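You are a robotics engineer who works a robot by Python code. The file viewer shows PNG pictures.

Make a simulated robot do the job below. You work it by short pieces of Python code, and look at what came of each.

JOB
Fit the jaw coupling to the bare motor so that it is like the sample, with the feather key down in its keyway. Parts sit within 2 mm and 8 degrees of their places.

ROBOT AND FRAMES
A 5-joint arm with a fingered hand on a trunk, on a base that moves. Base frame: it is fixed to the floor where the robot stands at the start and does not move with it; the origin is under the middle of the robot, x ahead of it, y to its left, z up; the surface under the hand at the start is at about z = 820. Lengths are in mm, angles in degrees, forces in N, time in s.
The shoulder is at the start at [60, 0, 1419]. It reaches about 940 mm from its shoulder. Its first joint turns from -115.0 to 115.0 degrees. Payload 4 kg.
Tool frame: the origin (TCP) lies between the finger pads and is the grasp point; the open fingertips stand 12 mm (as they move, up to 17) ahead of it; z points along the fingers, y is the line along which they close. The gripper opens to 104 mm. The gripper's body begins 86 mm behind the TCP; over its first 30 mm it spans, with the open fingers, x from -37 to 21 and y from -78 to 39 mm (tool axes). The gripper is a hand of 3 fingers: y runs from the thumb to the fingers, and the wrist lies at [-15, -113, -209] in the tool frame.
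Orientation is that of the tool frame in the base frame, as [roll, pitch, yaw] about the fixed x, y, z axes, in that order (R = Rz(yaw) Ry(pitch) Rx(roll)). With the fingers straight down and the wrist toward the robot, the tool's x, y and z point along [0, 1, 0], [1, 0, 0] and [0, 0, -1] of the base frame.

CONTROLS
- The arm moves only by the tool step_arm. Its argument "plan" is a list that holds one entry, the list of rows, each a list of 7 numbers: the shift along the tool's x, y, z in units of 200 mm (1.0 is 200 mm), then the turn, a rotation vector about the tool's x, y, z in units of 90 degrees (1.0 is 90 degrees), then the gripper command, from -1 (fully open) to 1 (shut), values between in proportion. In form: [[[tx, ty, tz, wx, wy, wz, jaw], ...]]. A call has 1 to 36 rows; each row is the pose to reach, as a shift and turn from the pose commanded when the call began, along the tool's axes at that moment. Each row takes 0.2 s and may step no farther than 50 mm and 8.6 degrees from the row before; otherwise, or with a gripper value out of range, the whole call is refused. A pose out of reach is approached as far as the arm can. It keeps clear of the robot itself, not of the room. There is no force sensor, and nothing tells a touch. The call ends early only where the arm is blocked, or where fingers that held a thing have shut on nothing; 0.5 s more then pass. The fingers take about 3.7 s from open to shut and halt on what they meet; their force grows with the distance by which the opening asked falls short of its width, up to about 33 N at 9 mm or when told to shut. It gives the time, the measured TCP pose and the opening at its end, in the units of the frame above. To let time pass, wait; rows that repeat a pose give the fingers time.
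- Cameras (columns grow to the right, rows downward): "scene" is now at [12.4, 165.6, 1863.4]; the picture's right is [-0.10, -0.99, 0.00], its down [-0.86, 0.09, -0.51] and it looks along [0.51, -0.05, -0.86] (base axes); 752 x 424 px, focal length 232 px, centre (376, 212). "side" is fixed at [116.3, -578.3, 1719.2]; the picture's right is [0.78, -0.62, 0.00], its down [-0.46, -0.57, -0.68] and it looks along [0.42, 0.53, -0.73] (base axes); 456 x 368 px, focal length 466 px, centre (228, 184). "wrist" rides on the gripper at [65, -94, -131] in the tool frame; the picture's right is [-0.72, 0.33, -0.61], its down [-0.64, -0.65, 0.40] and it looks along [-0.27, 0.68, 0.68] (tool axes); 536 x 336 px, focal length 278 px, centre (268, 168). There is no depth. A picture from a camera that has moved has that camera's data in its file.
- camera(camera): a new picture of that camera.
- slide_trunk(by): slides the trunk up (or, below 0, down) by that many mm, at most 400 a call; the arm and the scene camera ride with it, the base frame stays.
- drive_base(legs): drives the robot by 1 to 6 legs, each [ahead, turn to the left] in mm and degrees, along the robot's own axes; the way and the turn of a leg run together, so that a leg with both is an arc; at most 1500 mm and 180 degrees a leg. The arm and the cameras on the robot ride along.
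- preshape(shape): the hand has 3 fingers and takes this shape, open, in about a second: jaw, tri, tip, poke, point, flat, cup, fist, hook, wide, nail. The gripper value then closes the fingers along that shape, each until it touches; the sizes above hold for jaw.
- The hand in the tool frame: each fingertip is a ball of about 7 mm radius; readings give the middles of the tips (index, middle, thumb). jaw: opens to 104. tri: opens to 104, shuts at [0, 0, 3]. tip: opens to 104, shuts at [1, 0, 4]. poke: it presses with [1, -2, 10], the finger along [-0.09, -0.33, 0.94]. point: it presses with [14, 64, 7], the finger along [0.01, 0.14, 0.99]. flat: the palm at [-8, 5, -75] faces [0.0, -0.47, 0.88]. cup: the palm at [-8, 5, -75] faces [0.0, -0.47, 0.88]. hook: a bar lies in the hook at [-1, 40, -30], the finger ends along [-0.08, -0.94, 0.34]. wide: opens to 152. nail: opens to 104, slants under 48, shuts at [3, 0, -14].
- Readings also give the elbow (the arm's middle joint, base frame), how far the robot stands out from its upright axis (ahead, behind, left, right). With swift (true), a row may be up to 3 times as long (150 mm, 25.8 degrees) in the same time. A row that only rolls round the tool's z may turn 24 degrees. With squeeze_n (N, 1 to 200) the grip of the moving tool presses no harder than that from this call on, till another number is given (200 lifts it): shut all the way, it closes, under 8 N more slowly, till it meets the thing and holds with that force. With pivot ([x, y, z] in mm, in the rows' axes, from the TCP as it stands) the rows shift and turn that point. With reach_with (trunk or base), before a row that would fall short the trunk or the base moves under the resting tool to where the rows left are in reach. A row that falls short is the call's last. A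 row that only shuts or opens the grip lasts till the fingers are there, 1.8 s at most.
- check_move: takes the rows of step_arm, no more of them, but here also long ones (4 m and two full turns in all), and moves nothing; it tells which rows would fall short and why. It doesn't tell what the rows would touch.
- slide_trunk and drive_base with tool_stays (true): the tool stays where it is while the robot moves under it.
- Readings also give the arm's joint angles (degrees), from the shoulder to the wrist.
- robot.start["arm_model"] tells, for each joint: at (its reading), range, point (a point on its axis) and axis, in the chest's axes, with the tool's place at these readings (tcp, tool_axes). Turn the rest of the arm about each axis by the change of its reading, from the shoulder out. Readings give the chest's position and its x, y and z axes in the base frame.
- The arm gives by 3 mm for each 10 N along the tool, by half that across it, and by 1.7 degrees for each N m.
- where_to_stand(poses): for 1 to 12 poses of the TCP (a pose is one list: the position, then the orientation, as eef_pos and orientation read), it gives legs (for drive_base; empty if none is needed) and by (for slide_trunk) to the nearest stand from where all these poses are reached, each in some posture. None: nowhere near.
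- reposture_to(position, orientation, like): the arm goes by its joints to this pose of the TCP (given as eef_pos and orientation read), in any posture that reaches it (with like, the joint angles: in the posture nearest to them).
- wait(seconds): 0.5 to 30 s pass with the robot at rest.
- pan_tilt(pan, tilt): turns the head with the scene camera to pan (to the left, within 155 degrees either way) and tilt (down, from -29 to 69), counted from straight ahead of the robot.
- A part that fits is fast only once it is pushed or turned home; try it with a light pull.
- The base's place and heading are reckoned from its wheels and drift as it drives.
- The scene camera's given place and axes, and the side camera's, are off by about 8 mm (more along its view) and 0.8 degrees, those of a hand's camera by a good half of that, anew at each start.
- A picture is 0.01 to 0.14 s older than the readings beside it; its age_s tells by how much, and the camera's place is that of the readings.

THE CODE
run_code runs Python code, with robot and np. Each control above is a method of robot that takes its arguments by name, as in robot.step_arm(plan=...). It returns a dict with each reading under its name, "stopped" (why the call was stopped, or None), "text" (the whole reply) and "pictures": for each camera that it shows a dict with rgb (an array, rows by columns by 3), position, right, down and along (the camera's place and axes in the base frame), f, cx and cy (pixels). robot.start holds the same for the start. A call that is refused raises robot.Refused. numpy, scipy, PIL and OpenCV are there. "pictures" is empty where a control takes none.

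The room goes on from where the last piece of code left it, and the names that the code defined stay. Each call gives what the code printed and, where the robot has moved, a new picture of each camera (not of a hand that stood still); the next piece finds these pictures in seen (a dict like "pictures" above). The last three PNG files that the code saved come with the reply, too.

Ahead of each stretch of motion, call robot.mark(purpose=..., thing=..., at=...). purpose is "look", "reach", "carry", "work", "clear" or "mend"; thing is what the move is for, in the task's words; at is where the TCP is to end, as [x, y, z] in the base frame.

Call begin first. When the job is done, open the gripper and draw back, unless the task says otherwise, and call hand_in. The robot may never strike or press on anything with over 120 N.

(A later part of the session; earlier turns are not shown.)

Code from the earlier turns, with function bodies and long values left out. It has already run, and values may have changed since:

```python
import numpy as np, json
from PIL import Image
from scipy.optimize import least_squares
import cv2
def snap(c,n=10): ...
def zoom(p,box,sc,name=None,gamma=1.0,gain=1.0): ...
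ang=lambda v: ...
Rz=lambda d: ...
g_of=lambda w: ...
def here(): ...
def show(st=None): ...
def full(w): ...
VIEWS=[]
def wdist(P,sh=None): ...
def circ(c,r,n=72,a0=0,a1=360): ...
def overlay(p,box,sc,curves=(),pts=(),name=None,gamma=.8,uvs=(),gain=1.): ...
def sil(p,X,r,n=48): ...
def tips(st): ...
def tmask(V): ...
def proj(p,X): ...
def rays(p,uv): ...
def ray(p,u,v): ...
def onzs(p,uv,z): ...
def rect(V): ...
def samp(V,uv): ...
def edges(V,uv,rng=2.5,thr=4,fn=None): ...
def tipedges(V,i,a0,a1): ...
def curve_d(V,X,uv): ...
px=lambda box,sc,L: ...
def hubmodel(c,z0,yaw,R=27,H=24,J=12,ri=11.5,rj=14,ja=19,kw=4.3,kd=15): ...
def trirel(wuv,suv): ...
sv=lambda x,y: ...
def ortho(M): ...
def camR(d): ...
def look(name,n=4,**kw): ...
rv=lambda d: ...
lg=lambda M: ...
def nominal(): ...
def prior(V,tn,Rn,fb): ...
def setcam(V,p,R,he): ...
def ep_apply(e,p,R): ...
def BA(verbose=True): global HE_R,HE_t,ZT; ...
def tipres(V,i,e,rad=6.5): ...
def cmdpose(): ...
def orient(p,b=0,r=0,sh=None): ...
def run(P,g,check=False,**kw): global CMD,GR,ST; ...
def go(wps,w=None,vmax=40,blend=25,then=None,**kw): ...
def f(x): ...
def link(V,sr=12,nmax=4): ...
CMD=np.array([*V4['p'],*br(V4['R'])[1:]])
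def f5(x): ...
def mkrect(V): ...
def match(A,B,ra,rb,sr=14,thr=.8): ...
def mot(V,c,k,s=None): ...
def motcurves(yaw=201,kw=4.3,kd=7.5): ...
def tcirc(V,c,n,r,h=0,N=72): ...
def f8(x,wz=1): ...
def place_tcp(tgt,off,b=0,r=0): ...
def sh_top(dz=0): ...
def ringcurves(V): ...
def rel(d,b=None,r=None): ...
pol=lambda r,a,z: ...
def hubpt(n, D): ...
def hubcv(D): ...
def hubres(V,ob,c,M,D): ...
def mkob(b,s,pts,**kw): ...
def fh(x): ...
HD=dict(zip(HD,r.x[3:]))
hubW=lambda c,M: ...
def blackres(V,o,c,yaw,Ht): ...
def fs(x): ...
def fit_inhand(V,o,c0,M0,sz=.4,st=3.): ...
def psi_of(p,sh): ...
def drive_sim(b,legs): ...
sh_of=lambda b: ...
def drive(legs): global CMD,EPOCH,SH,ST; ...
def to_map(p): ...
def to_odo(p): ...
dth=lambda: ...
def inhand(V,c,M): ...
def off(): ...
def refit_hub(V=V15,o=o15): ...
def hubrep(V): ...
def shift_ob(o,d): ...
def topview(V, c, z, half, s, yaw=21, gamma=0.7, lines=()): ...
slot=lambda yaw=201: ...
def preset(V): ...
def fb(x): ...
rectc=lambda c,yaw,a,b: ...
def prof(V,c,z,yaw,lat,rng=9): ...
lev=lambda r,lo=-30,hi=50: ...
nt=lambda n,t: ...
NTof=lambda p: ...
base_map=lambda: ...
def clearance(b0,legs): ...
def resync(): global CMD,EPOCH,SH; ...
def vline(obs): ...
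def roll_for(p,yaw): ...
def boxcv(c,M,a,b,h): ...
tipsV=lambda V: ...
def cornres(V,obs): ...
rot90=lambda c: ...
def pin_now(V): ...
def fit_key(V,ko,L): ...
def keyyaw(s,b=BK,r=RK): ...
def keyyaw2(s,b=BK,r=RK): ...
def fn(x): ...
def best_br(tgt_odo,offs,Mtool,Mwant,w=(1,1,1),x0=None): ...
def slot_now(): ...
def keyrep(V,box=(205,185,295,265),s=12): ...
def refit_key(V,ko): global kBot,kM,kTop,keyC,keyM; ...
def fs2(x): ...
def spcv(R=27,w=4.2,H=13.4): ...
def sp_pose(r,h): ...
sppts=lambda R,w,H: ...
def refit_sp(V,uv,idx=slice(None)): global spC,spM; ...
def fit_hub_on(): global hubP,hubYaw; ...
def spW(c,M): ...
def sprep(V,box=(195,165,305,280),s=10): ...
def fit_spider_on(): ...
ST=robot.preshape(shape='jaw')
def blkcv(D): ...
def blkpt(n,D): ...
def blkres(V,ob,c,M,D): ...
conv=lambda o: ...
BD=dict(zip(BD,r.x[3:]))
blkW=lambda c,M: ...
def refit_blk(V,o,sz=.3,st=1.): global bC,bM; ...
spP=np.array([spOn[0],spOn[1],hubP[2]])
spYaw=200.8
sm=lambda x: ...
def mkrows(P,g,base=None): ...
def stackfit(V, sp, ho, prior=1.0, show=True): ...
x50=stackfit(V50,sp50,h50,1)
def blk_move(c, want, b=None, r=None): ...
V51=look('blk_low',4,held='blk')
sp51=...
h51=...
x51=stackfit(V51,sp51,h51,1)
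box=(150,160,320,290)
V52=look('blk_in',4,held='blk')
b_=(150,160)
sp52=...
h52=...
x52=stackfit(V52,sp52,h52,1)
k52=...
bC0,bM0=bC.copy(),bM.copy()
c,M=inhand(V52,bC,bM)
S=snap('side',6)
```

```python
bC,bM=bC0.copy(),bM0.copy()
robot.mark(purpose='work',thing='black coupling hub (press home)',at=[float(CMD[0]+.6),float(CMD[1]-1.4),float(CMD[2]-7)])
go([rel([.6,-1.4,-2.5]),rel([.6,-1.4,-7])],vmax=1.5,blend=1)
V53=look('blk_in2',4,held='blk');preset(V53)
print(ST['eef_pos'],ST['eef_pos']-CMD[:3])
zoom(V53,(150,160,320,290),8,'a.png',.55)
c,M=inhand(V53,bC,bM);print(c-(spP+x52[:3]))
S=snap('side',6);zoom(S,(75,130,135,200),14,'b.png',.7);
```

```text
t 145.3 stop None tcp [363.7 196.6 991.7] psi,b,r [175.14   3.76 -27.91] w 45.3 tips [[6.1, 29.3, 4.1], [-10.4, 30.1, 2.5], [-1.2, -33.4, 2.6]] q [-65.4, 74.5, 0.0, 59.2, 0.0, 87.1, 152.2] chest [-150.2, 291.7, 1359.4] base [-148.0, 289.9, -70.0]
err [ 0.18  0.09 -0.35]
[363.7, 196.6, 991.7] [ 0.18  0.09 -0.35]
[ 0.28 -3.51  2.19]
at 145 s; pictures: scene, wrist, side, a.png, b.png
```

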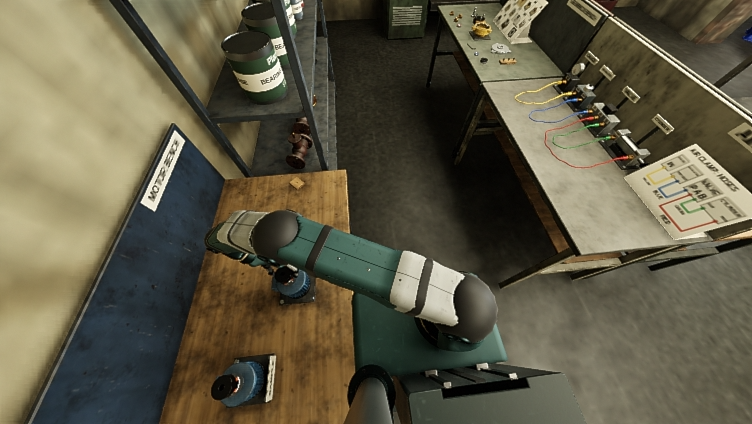

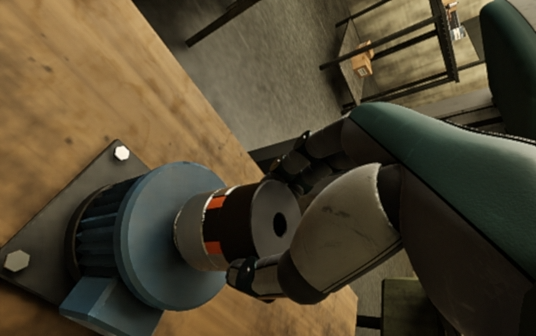

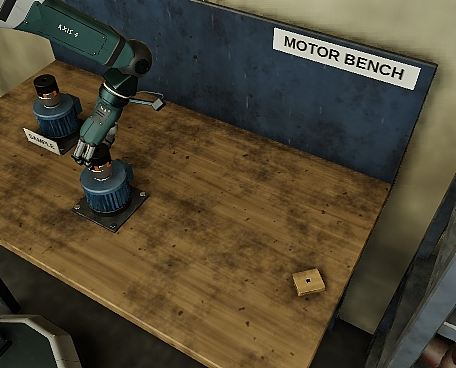

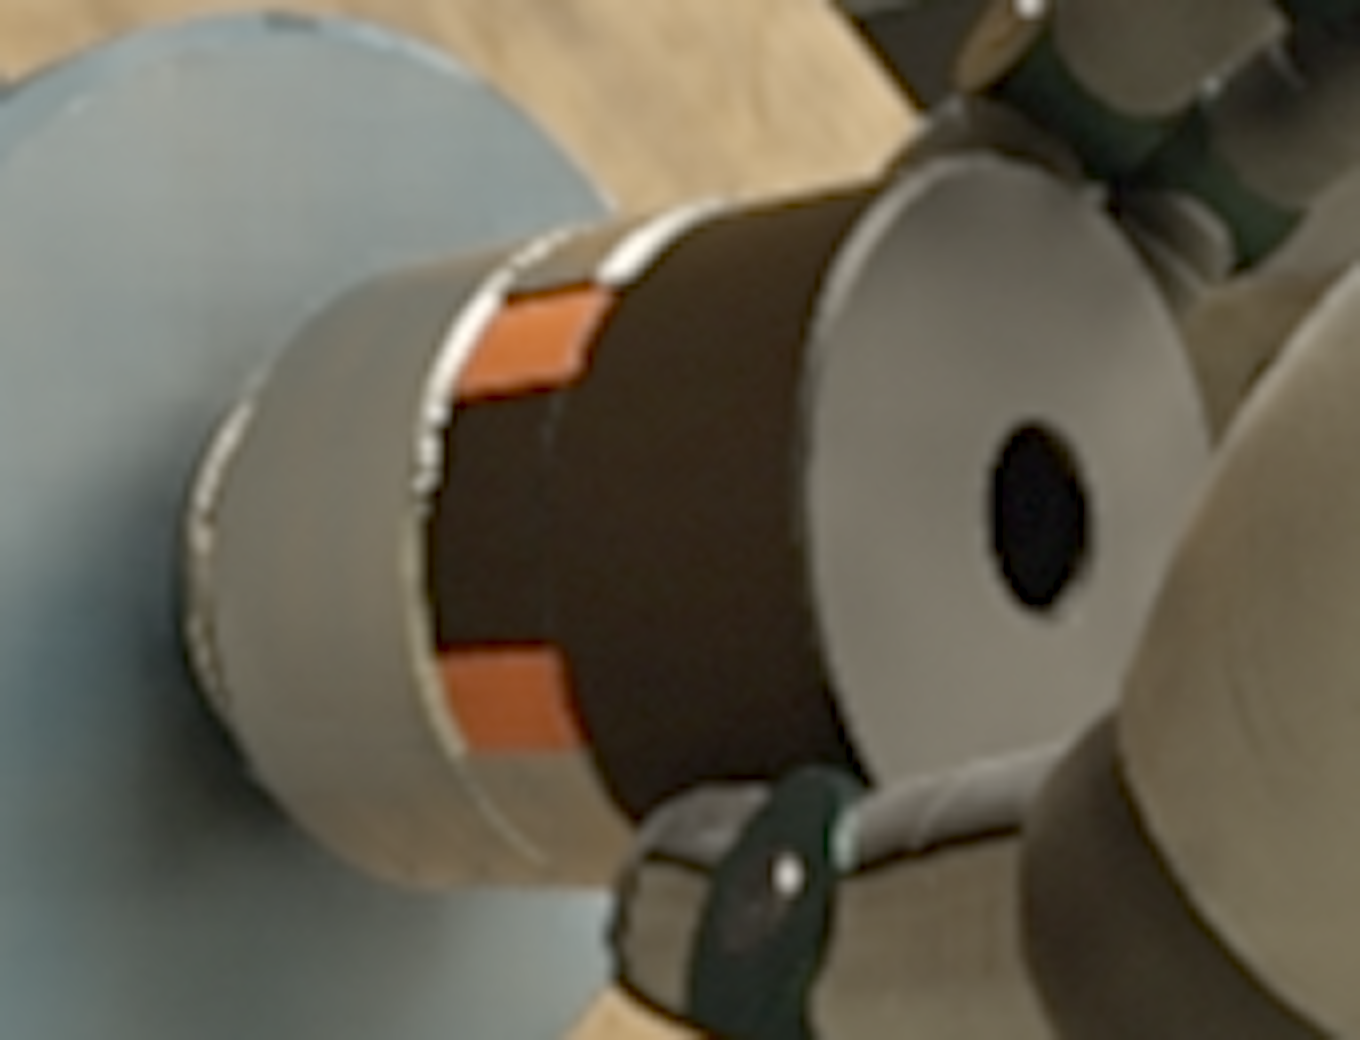

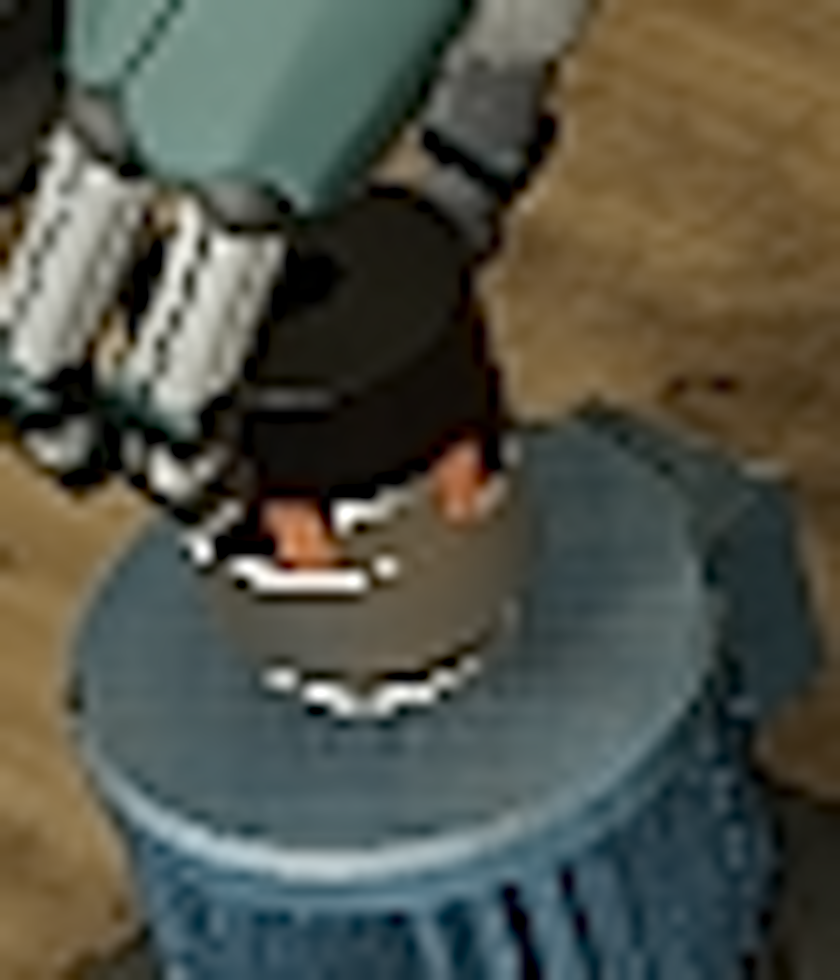

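```python
b_=(150,160)
sp53=[(k,px(b_,8,v)) for k,v in [((-69.2,1,1),(572,382)),((-69.2,-1,1),(606,287)),((-69.2,1,0),(452,402)),((-69.2,-1,0),(502,303)),((-9.2,-1,1),(555,648)),((-9.2,1,1),(585,746)),((-9.2,-1,0),(437,650)),((-9.2,1,0),(467,752))]]
h53=mkob(b_,8,{'Ro+':(598,278),'Fo-':(582,752)},top=[(402,560),(412,460),(440,360),(415,690),(485,290),(490,820)],bot=[(210,580),(270,360),(255,765),(330,845)])
x53=stackfit(V53,sp53,h53,1)
k53=mkob(b_,8,{'A-u':(562,385),'A+u':(555,645)},top=[(980,152),(1100,200),(1170,310),(1212,440),(900,180),(803,500),(812,350),(815,650)],bot=[(612,290),(680,232),(590,760),(625,815),(546,550)],hole=[(985,520),(1035,416),(1094,520),(1042,615),(1000,442),(1078,585)])
s0=hubP+x53[:3]+[x53[4]/2,x53[5]/2,0]
def f(x):
    M=rv([x[3],x[4],0])@Rz(-39.2+x[5]);return np.r_[blkres(V53,k53,s0+x[:3],M,BD)/.45,x[:2]/1.]
r=least_squares(f,np.zeros(6));print(r.x,np.sqrt(np.diag(np.linalg.inv(r.jac.T@r.jac))),r.fun.std())
c=s0+r.x[:3];M=rv([r.x[3],r.x[4],0])@Rz(-39.2+r.x[5])
overlay(V53,box,8,blkW(c,M)+hubW(hubP+x53[:3]+[x53[4],x53[5],-HD['H']],Rz(hubYaw+x53[3])),name='b.png',gamma=.6);
```

```text
stack shift [-0.05  0.45 -2.22  0.06  1.24 -0.71] sd [0.43 0.28 0.5  0.37 0.17 0.17] rms 1.449163416466409
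[ 2.12 -0.06  4.42  1.43  0.72  0.83] [0.5  0.33 0.35 0.53 0.39 0.66] 1.245756412207264
at 145 s; pictures: b.png
```

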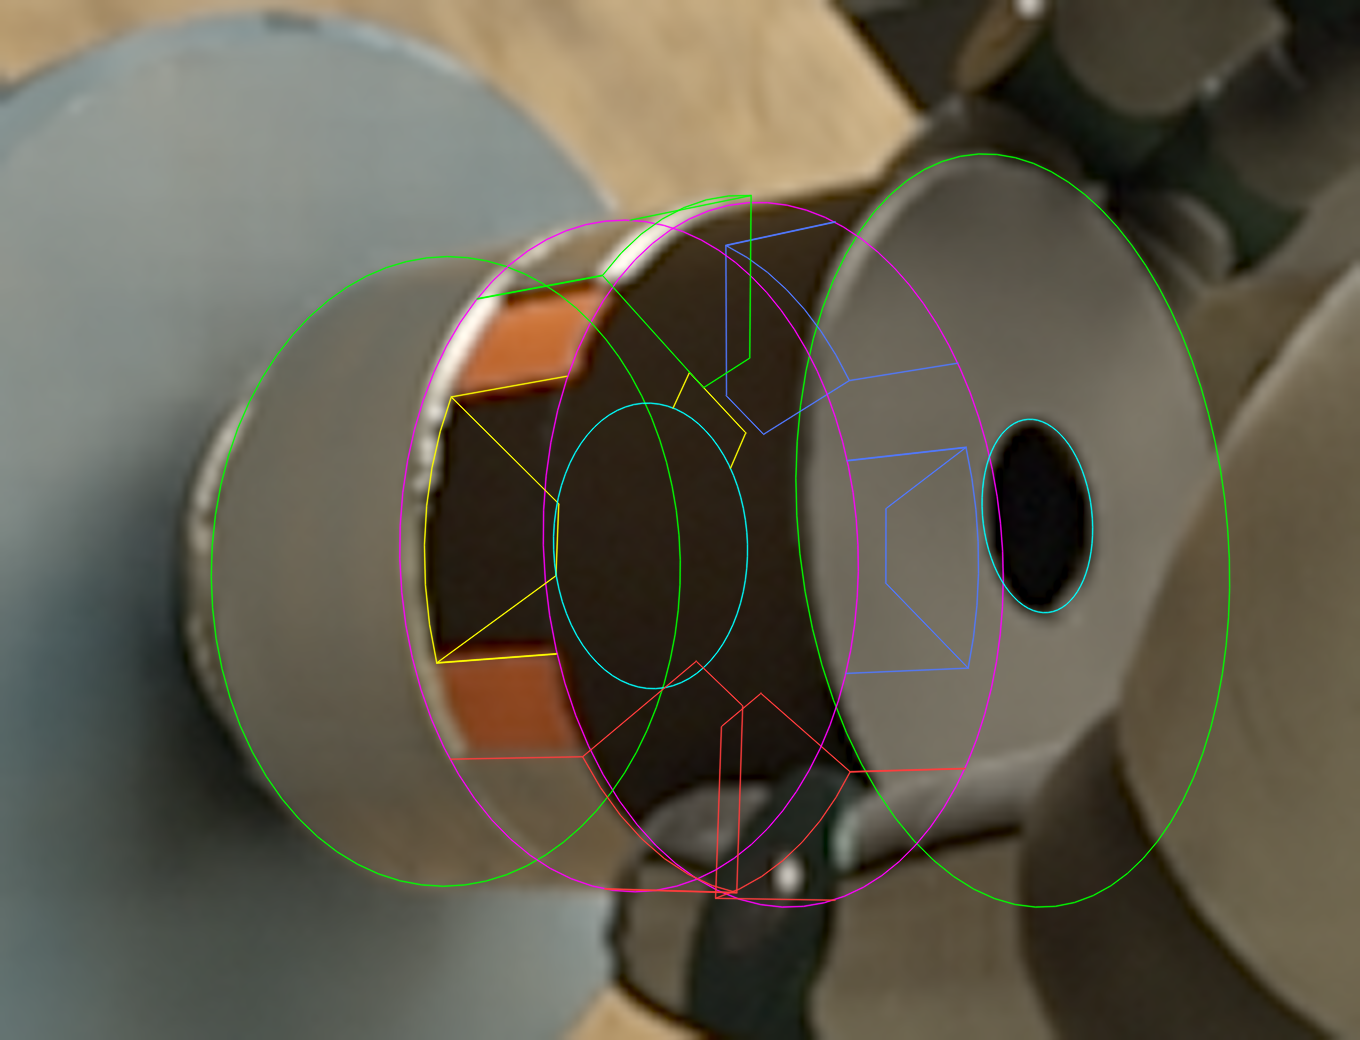

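```python
robot.mark(purpose='work',thing='black coupling hub (press home)',at=[float(CMD[0]-.2),float(CMD[1]+.3),float(CMD[2]-2.2)])
go([rel([-.2,.3,-2.2])],vmax=1.2,blend=1)
V54=look('blk_home',4,held='blk');preset(V54)
print(ST['eef_pos'],ST['eef_pos']-CMD[:3])
zoom(V54,(150,160,320,290),8,'a.png',.55)
S=snap('side',6);zoom(S,(75,130,135,200),14,'b.png',.7);
```

```text
t 146.2 stop None tcp [363.9 196.6 991.3] psi,b,r [175.42   3.78 -27.57] w 45.8 tips [[6.1, 29.3, 4.1], [-9.6, 29.6, 2.6], [-1.2, -33.4, 2.6]] q [-65.4, 74.8, 0.0, 58.8, 0.0, 87.3, 152.2] chest [-151.4, 291.5, 1359.6] base [-147.9, 289.9, -70.0]
err [ 0.58 -0.21  1.45]
[363.9, 196.6, 991.3] [ 0.58 -0.21  1.45]
at 146 s; pictures: scene, wrist, side, a.png, b.png
```

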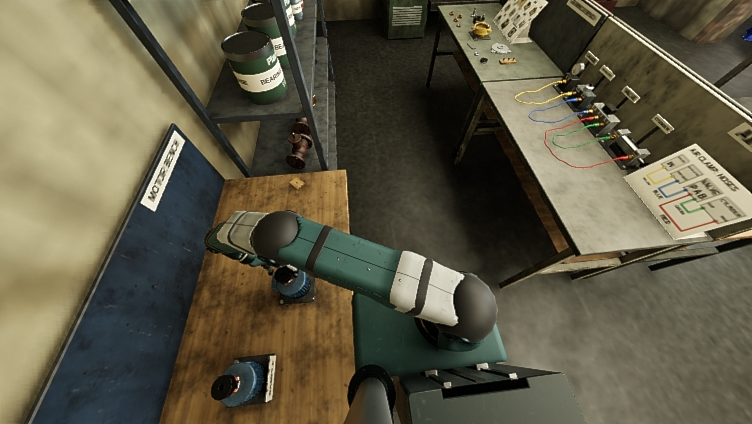

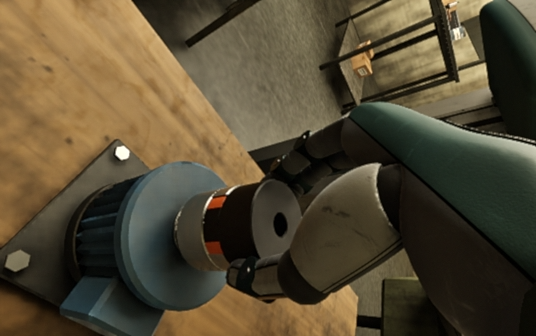

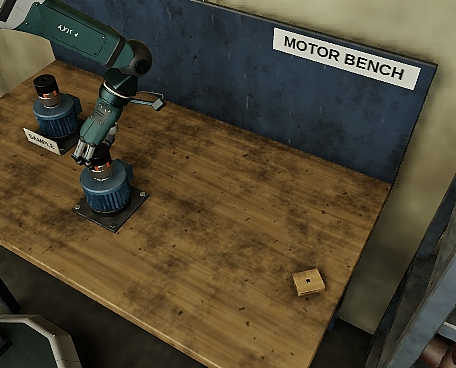

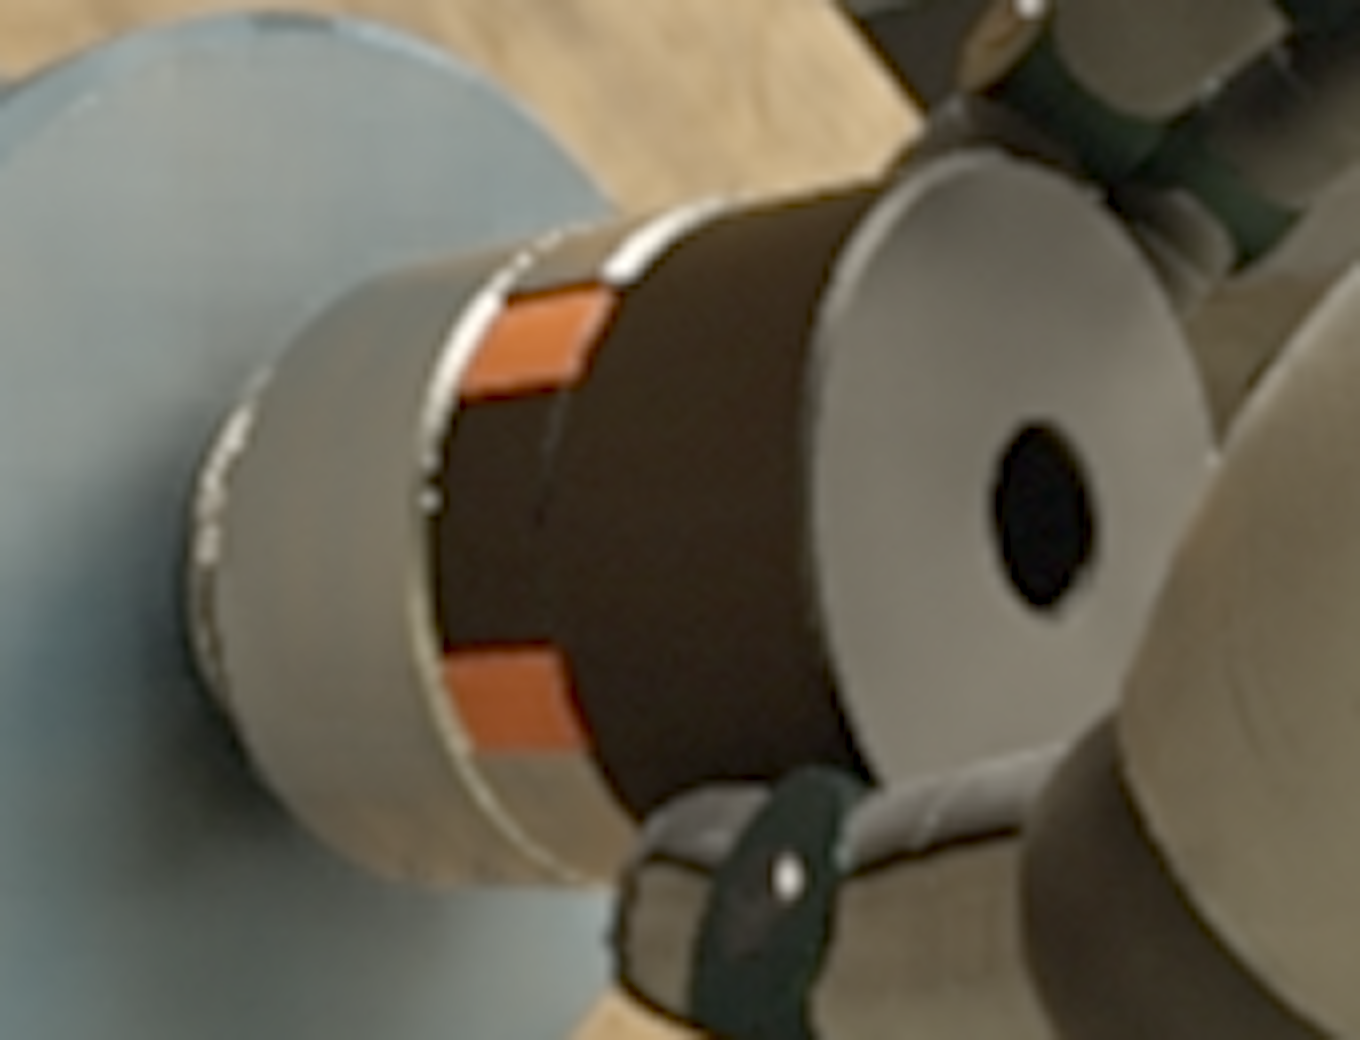

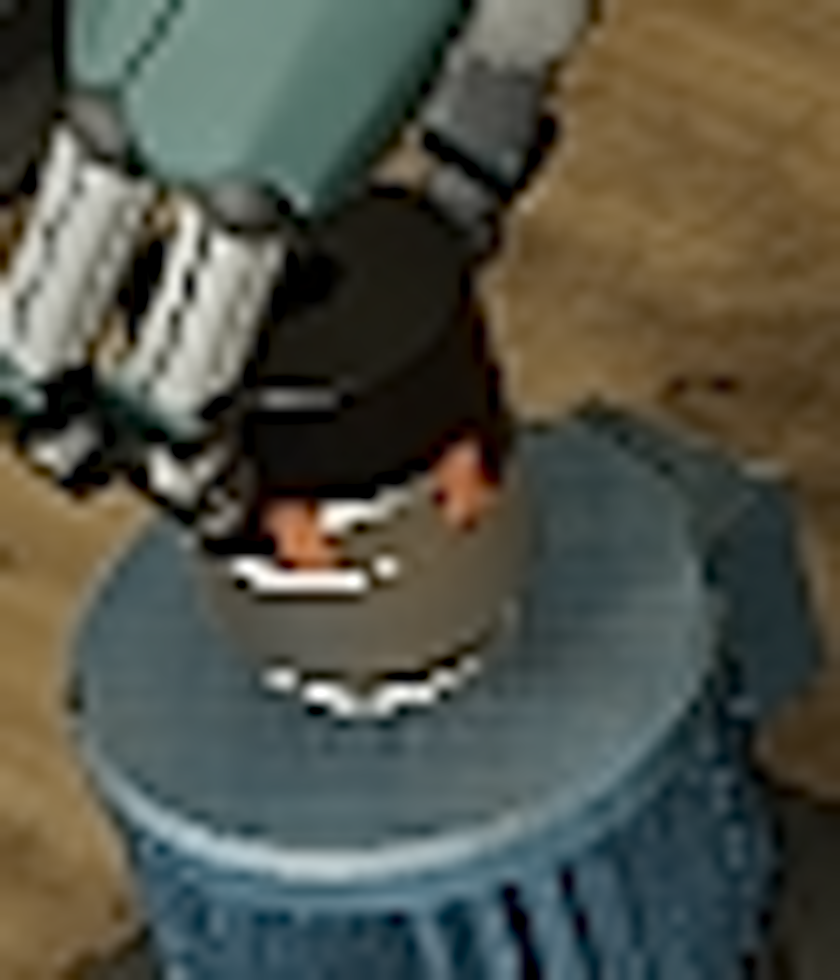

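```python
robot.mark(purpose='clear',thing='black coupling hub',at=[float(CMD[0]),float(CMD[1]),float(CMD[2]+120)])
go([rel([0,.5,2.])],w=78,vmax=2,then=[78,78])
V55=look('blk_free',4);preset(V55)
print(ST['eef_pos'],ST['eef_pos']-CMD[:3],ST['gripper_width'])
zoom(V55,(150,140,330,300),7,'a.png',.55)
go([rel([0,0,45]),rel([-40,0,125])],check=True,vmax=30)
```

```text
t 148.4 stop None tcp [363.8 197.8 990.7] psi,b,r [175.6    3.87 -27.52] w 77.7 tips [[6.6, 46.6, 4.8], [-10.8, 46.8, 4.4], [-0.1, -47.7, 3.4]] q [-65.6, 75.1, 0.0, 58.6, 0.0, 87.3, 152.3] chest [-149.3, 291.2, 1359.6] base [-147.9, 289.9, -70.0]
err [ 0.48  0.49 -1.15]
[363.8, 197.8, 990.7] [ 0.48  0.49 -1.15] 77.7
7 every row is in reach
fingertips at the last pose, as now bent (base frame): [[281.0, 182.0, 1110.0], [277.0, 197.0, 1115.0], [369.0, 213.0, 1112.0]]
at 148 s; pictures: scene, wrist, side, a.png
```

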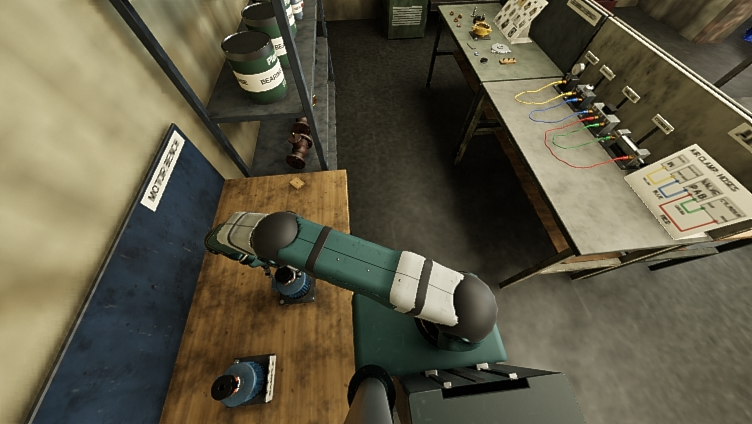

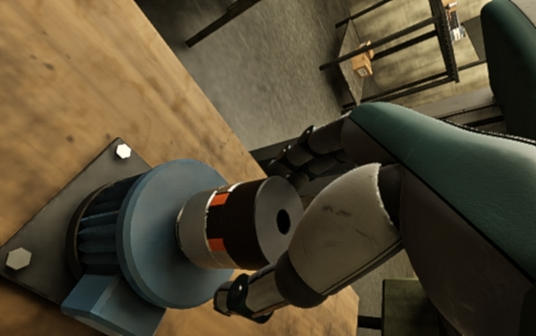

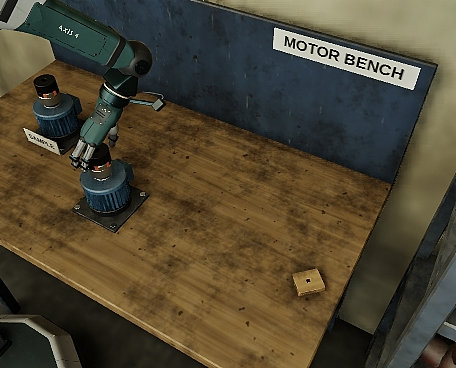

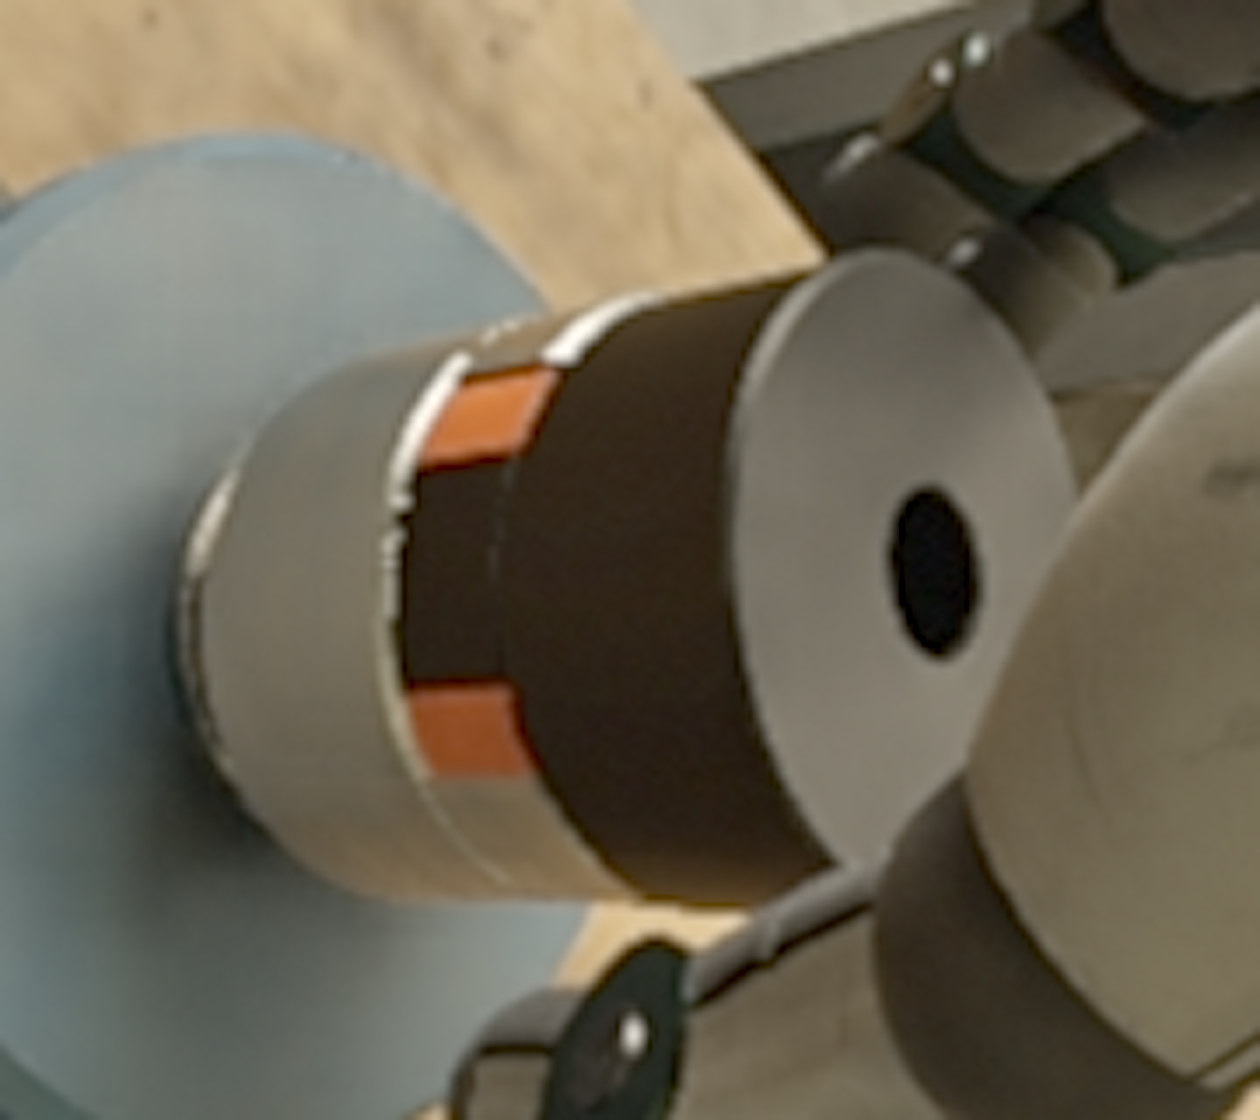

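```python
Sprev=snap('side',8)
robot.mark(purpose='clear',thing='jaw coupling',at=[float(CMD[0]-40),float(CMD[1]),float(CMD[2]+150)])
go([rel([0,0,55]),rel([-40,0,150])],w=104,vmax=32)
V56=look('end',4);preset(V56)
S=snap('side',8)
A=zoom(S,(75,135,135,200),12,None,.6);B=zoom(Sprev,(18,66,78,131),12,None,.6)
Image.fromarray(np.hstack([A,B])).save('a.png')
u=proj(V56,hubP).astype(int);print(u)
zoom(V56,(max(u[0]-60,0),u[1]-55,max(u[0]-60,0)+120,min(u[1]+55,336)),8,'b.png',.6);
print([ (i,v['name']) for i,v in enumerate(VIEWS)])
```

```text
t 150.3 stop None tcp [ 322.3  198.4 1141.7] psi,b,r [175.04   4.04 -27.42] w 98.3 tips [[6.0, 58.0, 2.8], [-10.6, 58.5, 3.7], [-0.5, -60.4, 1.1]] q [-65.1, 50.5, 0.0, 80.2, 0.0, 90.3, 152.5] chest [-149.5, 291.2, 1359.6] base [-147.9, 289.9, -70.0]
err [-1.02  1.09 -0.15]
[ 81 266]
[(0, 'start'), (1, 'ring_hi'), (2, 'ring_lo'), (3, 'ring_3'), (4, 'ring_grip'), (5, 'ring_5'), (6, 'ring_6'), (7, 'ring_7'), (8, 'shaft_1'), (9, 'shaft_2'), (10, 'shaft_3'), (11, 'shaft_4'), (12, 'ring_seat'), (13, 'hub_1'), (14, 'hub_grip'), (15, 'hub_carry'), (16, 'after_d1'), (17, 'hub_over'), (18, 'hub_over2'), (19, 'hub_in1'), (20, 'hub_seat'), (21, 'hub_done'), (22, 'key_1'), (23, 'pre_d3'), (24, 'after_d3'), (25, 'key_2'), (26, 'key_3'), (27, 'key_grip'), (28, 'key_up'), (29, 'mid_d4'), (30, 'after_d4'), (31, 'key_over'), (32, 'key_over2'), (33, 'key_mouth'), (34, 'key_in1'), (35, 'key_rel'), (36, 'key_done'), (37, 'sp_1'), (38, 'sp_2'), (39, 'sp_grip'), (40, 'sp_up'), (41, 'sp_over'), (42, 'sp_over2'), (43, 'sp_over3'), (44, 'sp_in'), (45, 'sp_in2'), (46, 'sp_rel'), (47, 'sp_done'), (48, 'blk_1'), (49, 'blk_grip'), (50, 'blk_over'), (51, 'blk_low'), (52, 'blk_in'), (53, 'blk_in2'), (54, 'blk_home'), (55, 'blk_free'), (56, 'end')]
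at 150 s; pictures: scene, wrist, side, a.png, b.png
```

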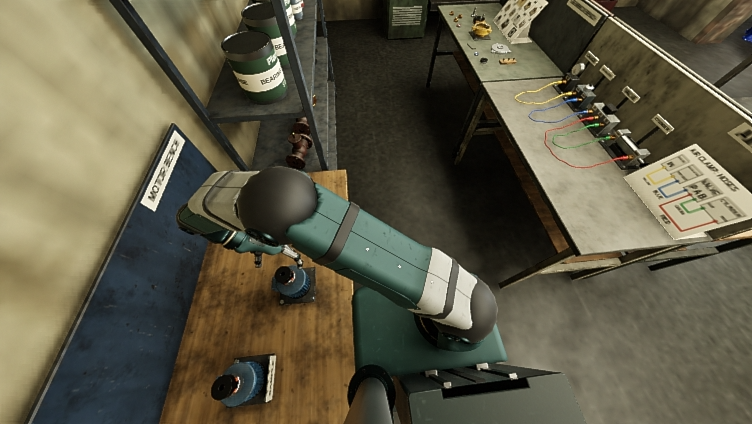

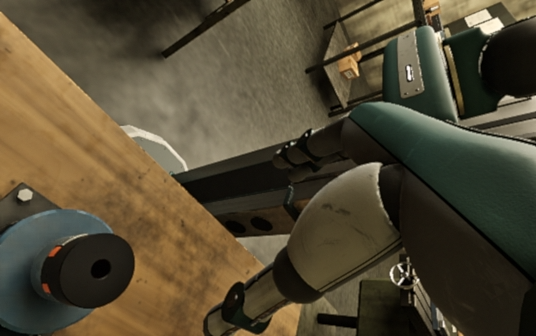

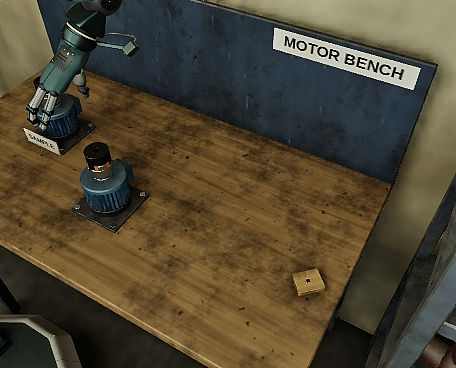

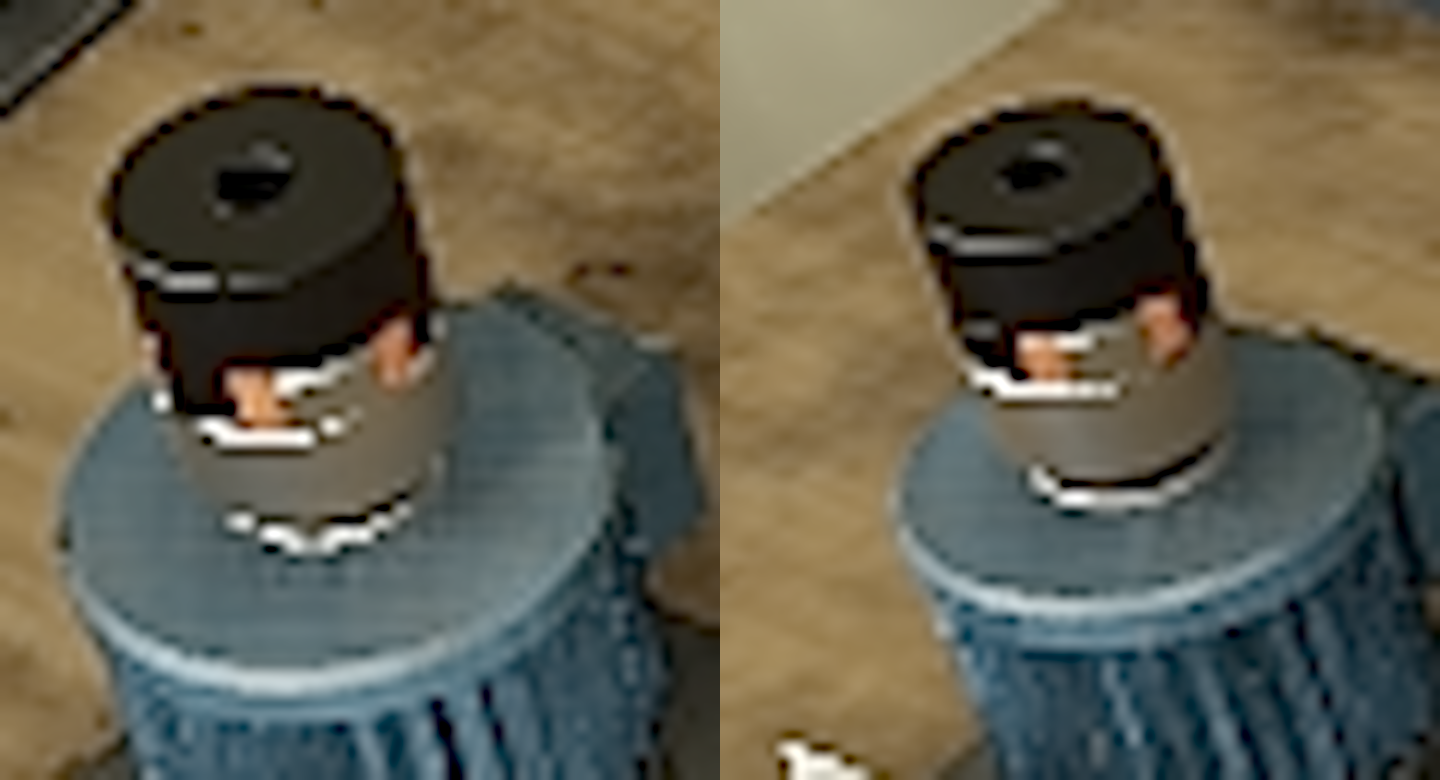

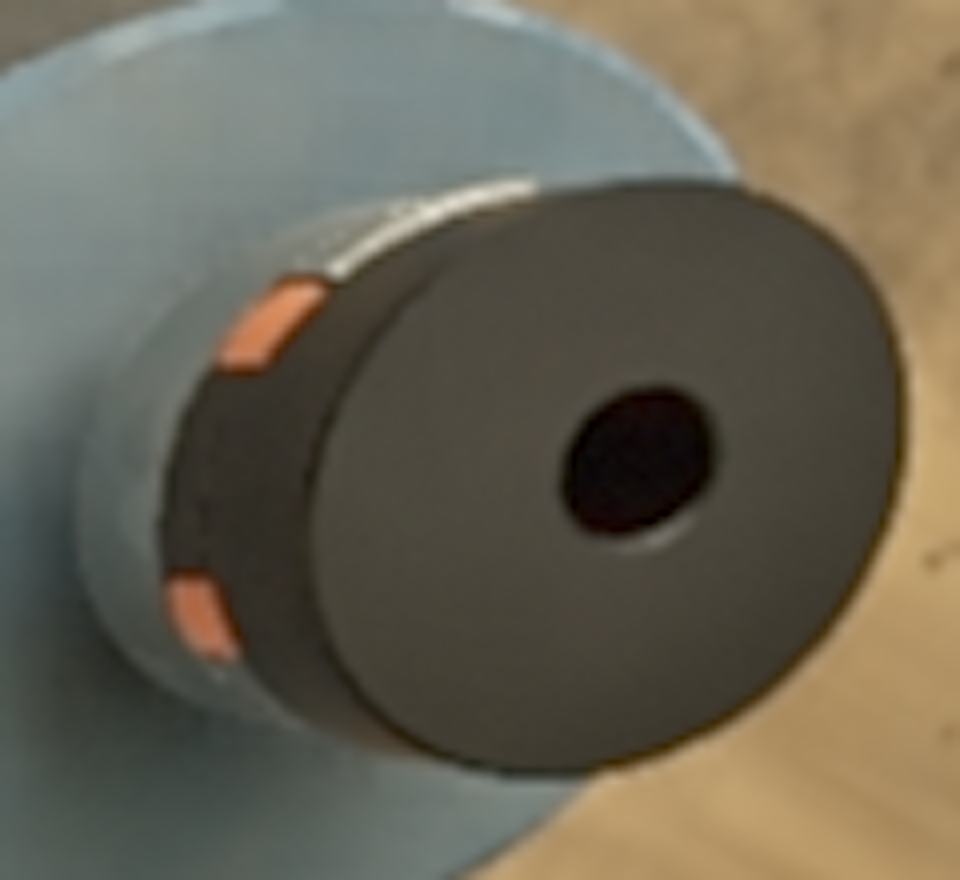

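```python
b5=(150,140);b6=(21,211)
k55=mkob(b5,7,{'A-u':(512,458),'A+u':(512,683)},top=[(880,247),(970,282),(1030,360),(1075,490),(805,280),(727,540),(737,410),(738,690),(790,820),(830,860)],bot=[(560,367),(620,316),(540,775),(590,850),(640,890),(497,600)],hole=[(885,565),(928,482),(983,575),(940,660),(898,505),(970,635)])
h55=mkob(b5,7,{'Ro+':(542,357),'Fo-':(535,778)},top=[(378,600),(385,500),(405,425),(390,720),(445,365),(450,835)],bot=[(203,620),(245,445),(250,795),(320,872)])
k56=mkob(b6,8,{},top=[(680,180),(800,208),(880,290),(908,420),(880,545),(780,690),(620,768),(480,768),(370,705),(308,540),(340,385),(440,260)],hole=[(558,480),(650,383),(722,450),(625,548),(590,410),(700,515)],bot=[(335,282),(420,228),(242,660),(290,715)])
h56=mkob(b6,8,{'Ro+':(323,270)},bot=[(78,510),(92,410),(165,308),(105,630),(180,695)])
def f(x):
    o=[]
    M=rv([x[3],x[4],0])@Rz(-39.2+x[5]);D=dict(BD,R=x[12],Rj=x[12],Ht=x[13],rh=x[14]);H=dict(HD,R=x[12])
    for V,k,h,d in((V55,k55,h55,x[6:9]),(V56,k56,h56,x[9:12])):
        o+=[blkres(V,k,hubP+d+x[:3],M,D)/.45,hubres(V,h,hubP+d-[0,0,HD['H']],Rz(hubYaw),H)/.45]
    return np.r_[np.concatenate(o),(x[6:9]-x[9:12])/1.5,(x[12]-28)/.2]
r=least_squares(f,np.r_[np.zeros(12),28,36.8,7]);print(r.x,np.sqrt(np.diag(np.linalg.inv(r.jac.T@r.jac))),r.fun.std())
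# side camera: top of the black hub over the motor's cap, ours and the sample's
def sidefit(V,b,cap,top,hole,x0):
    cap=px(b,12,cap);top=px(b,12,top);hole=px(b,12,hole)
    def g(x): return np.r_[curve_d(V,circ((x[0],x[1],925.4),x[3]),cap),curve_d(V,circ((x[0],x[1],x[2]),x[4]),top),proj(V,x[:3])-hole]
    r=least_squares(g,[*x0,1002,54,28]);print(r.x,'height',r.x[2]-925.4,'scaled',(r.x[2]-925.4)*54/r.x[3],r.fun.std())
sidefit(S,(75,135),[(62,510),(100,610),(200,672),(290,685),(450,645),(560,560),(610,470),(570,360),(110,400)],[(103,205),(160,120),(290,85),(380,125),(402,185),(350,250),(250,285),(170,278)],(253,180),(358,210))
o=np.array([720,0])
sidefit(Sprev,(18,66),np.array([(893,500),(940,572),(1020,604),(1100,608),(1240,570),(1340,500),(1382,425),(1330,355),(940,415)])-o,np.array([(905,190),(960,128),(1070,100),(1140,118),(1165,160),(1120,215),(1030,245),(950,240)])-o,np.array((1036,172))-o,(380,540))
```

```text
[ 0.06  1.2   2.73  0.85  0.97  1.69  0.95 -1.17  0.26  1.12  0.1  -0.71 27.97 36.97  7.52] [0.28 0.29 0.39 0.37 0.29 0.53 0.69 0.4  0.8  0.43 0.39 1.45 0.15 0.28 0.11] 1.106749232501882
[ 362.04  204.95 1004.93   53.25   27.42] height 79.53364338573942 scaled 80.64833920643542 0.21160180969672018
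[ 383.47  534.76 1003.89   53.64   27.62] height 78.48947916879854 scaled 79.02193242688796 0.20026751184918715
at 150 s; pictures: none, as the robot has not moved
```

```python
L=[]
for i,V in enumerate(VIEWS):
    X=np.array([380,540,970.]);z=(X-V['position'])@V['along']
    if z>0:
        u=proj(V,X);d=X-V['position']
        if 10<u[0]<526 and 10<u[1]<326:L.append((round(z),i,V['name'],u.round(),round(np.degrees(np.arcsin(-d[2]/np.linalg.norm(d)))),round(ang(-d[:2]))))
for l in sorted(L,key=lambda l:l[0])[:12]:print(l)
ims=[]
for l in sorted(L,key=lambda l:l[0])[:6]:
    V=VIEWS[l[1]];u=l[3].astype(int);h=int(278*62/l[0]);x0=int(np.clip(u[0]-h,0,536-2*h));y0=int(np.clip(u[1]-h,0,336-2*h))
    ims.append(cv2.resize(zoom(V,(x0,y0,x0+2*h,y0+2*h),4,None,.6),(480,480)))
Image.fromarray(np.vstack([np.hstack(ims[:3]),np.hstack(ims[3:])])).save('a.png')
```

```text
(237, 30, 'after_d4', array([212., 178.]), 45, -163)
(291, 15, 'hub_carry', array([206.,  33.]), 34, -122)
Traceback (most recent call last):
  File "code113", line 12, in <module>
    Image.fromarray(np.vstack([np.hstack(ims[:3]),np.hstack(ims[3:])])).save('a.png')
                                                  ~~~~~~~~~^^^^^^^^^
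ValueError: need at least one array to concatenate
at 150 s; pictures: none, as the robot has not moved
```

```python
zoom(VIEWS[30],(130,110,280,245),8,'a.png',.55)
zoom(VIEWS[15],(140,0,270,100),10,'b.png',.55);
```

```text
at 150 s; pictures: a.png, b.png
```

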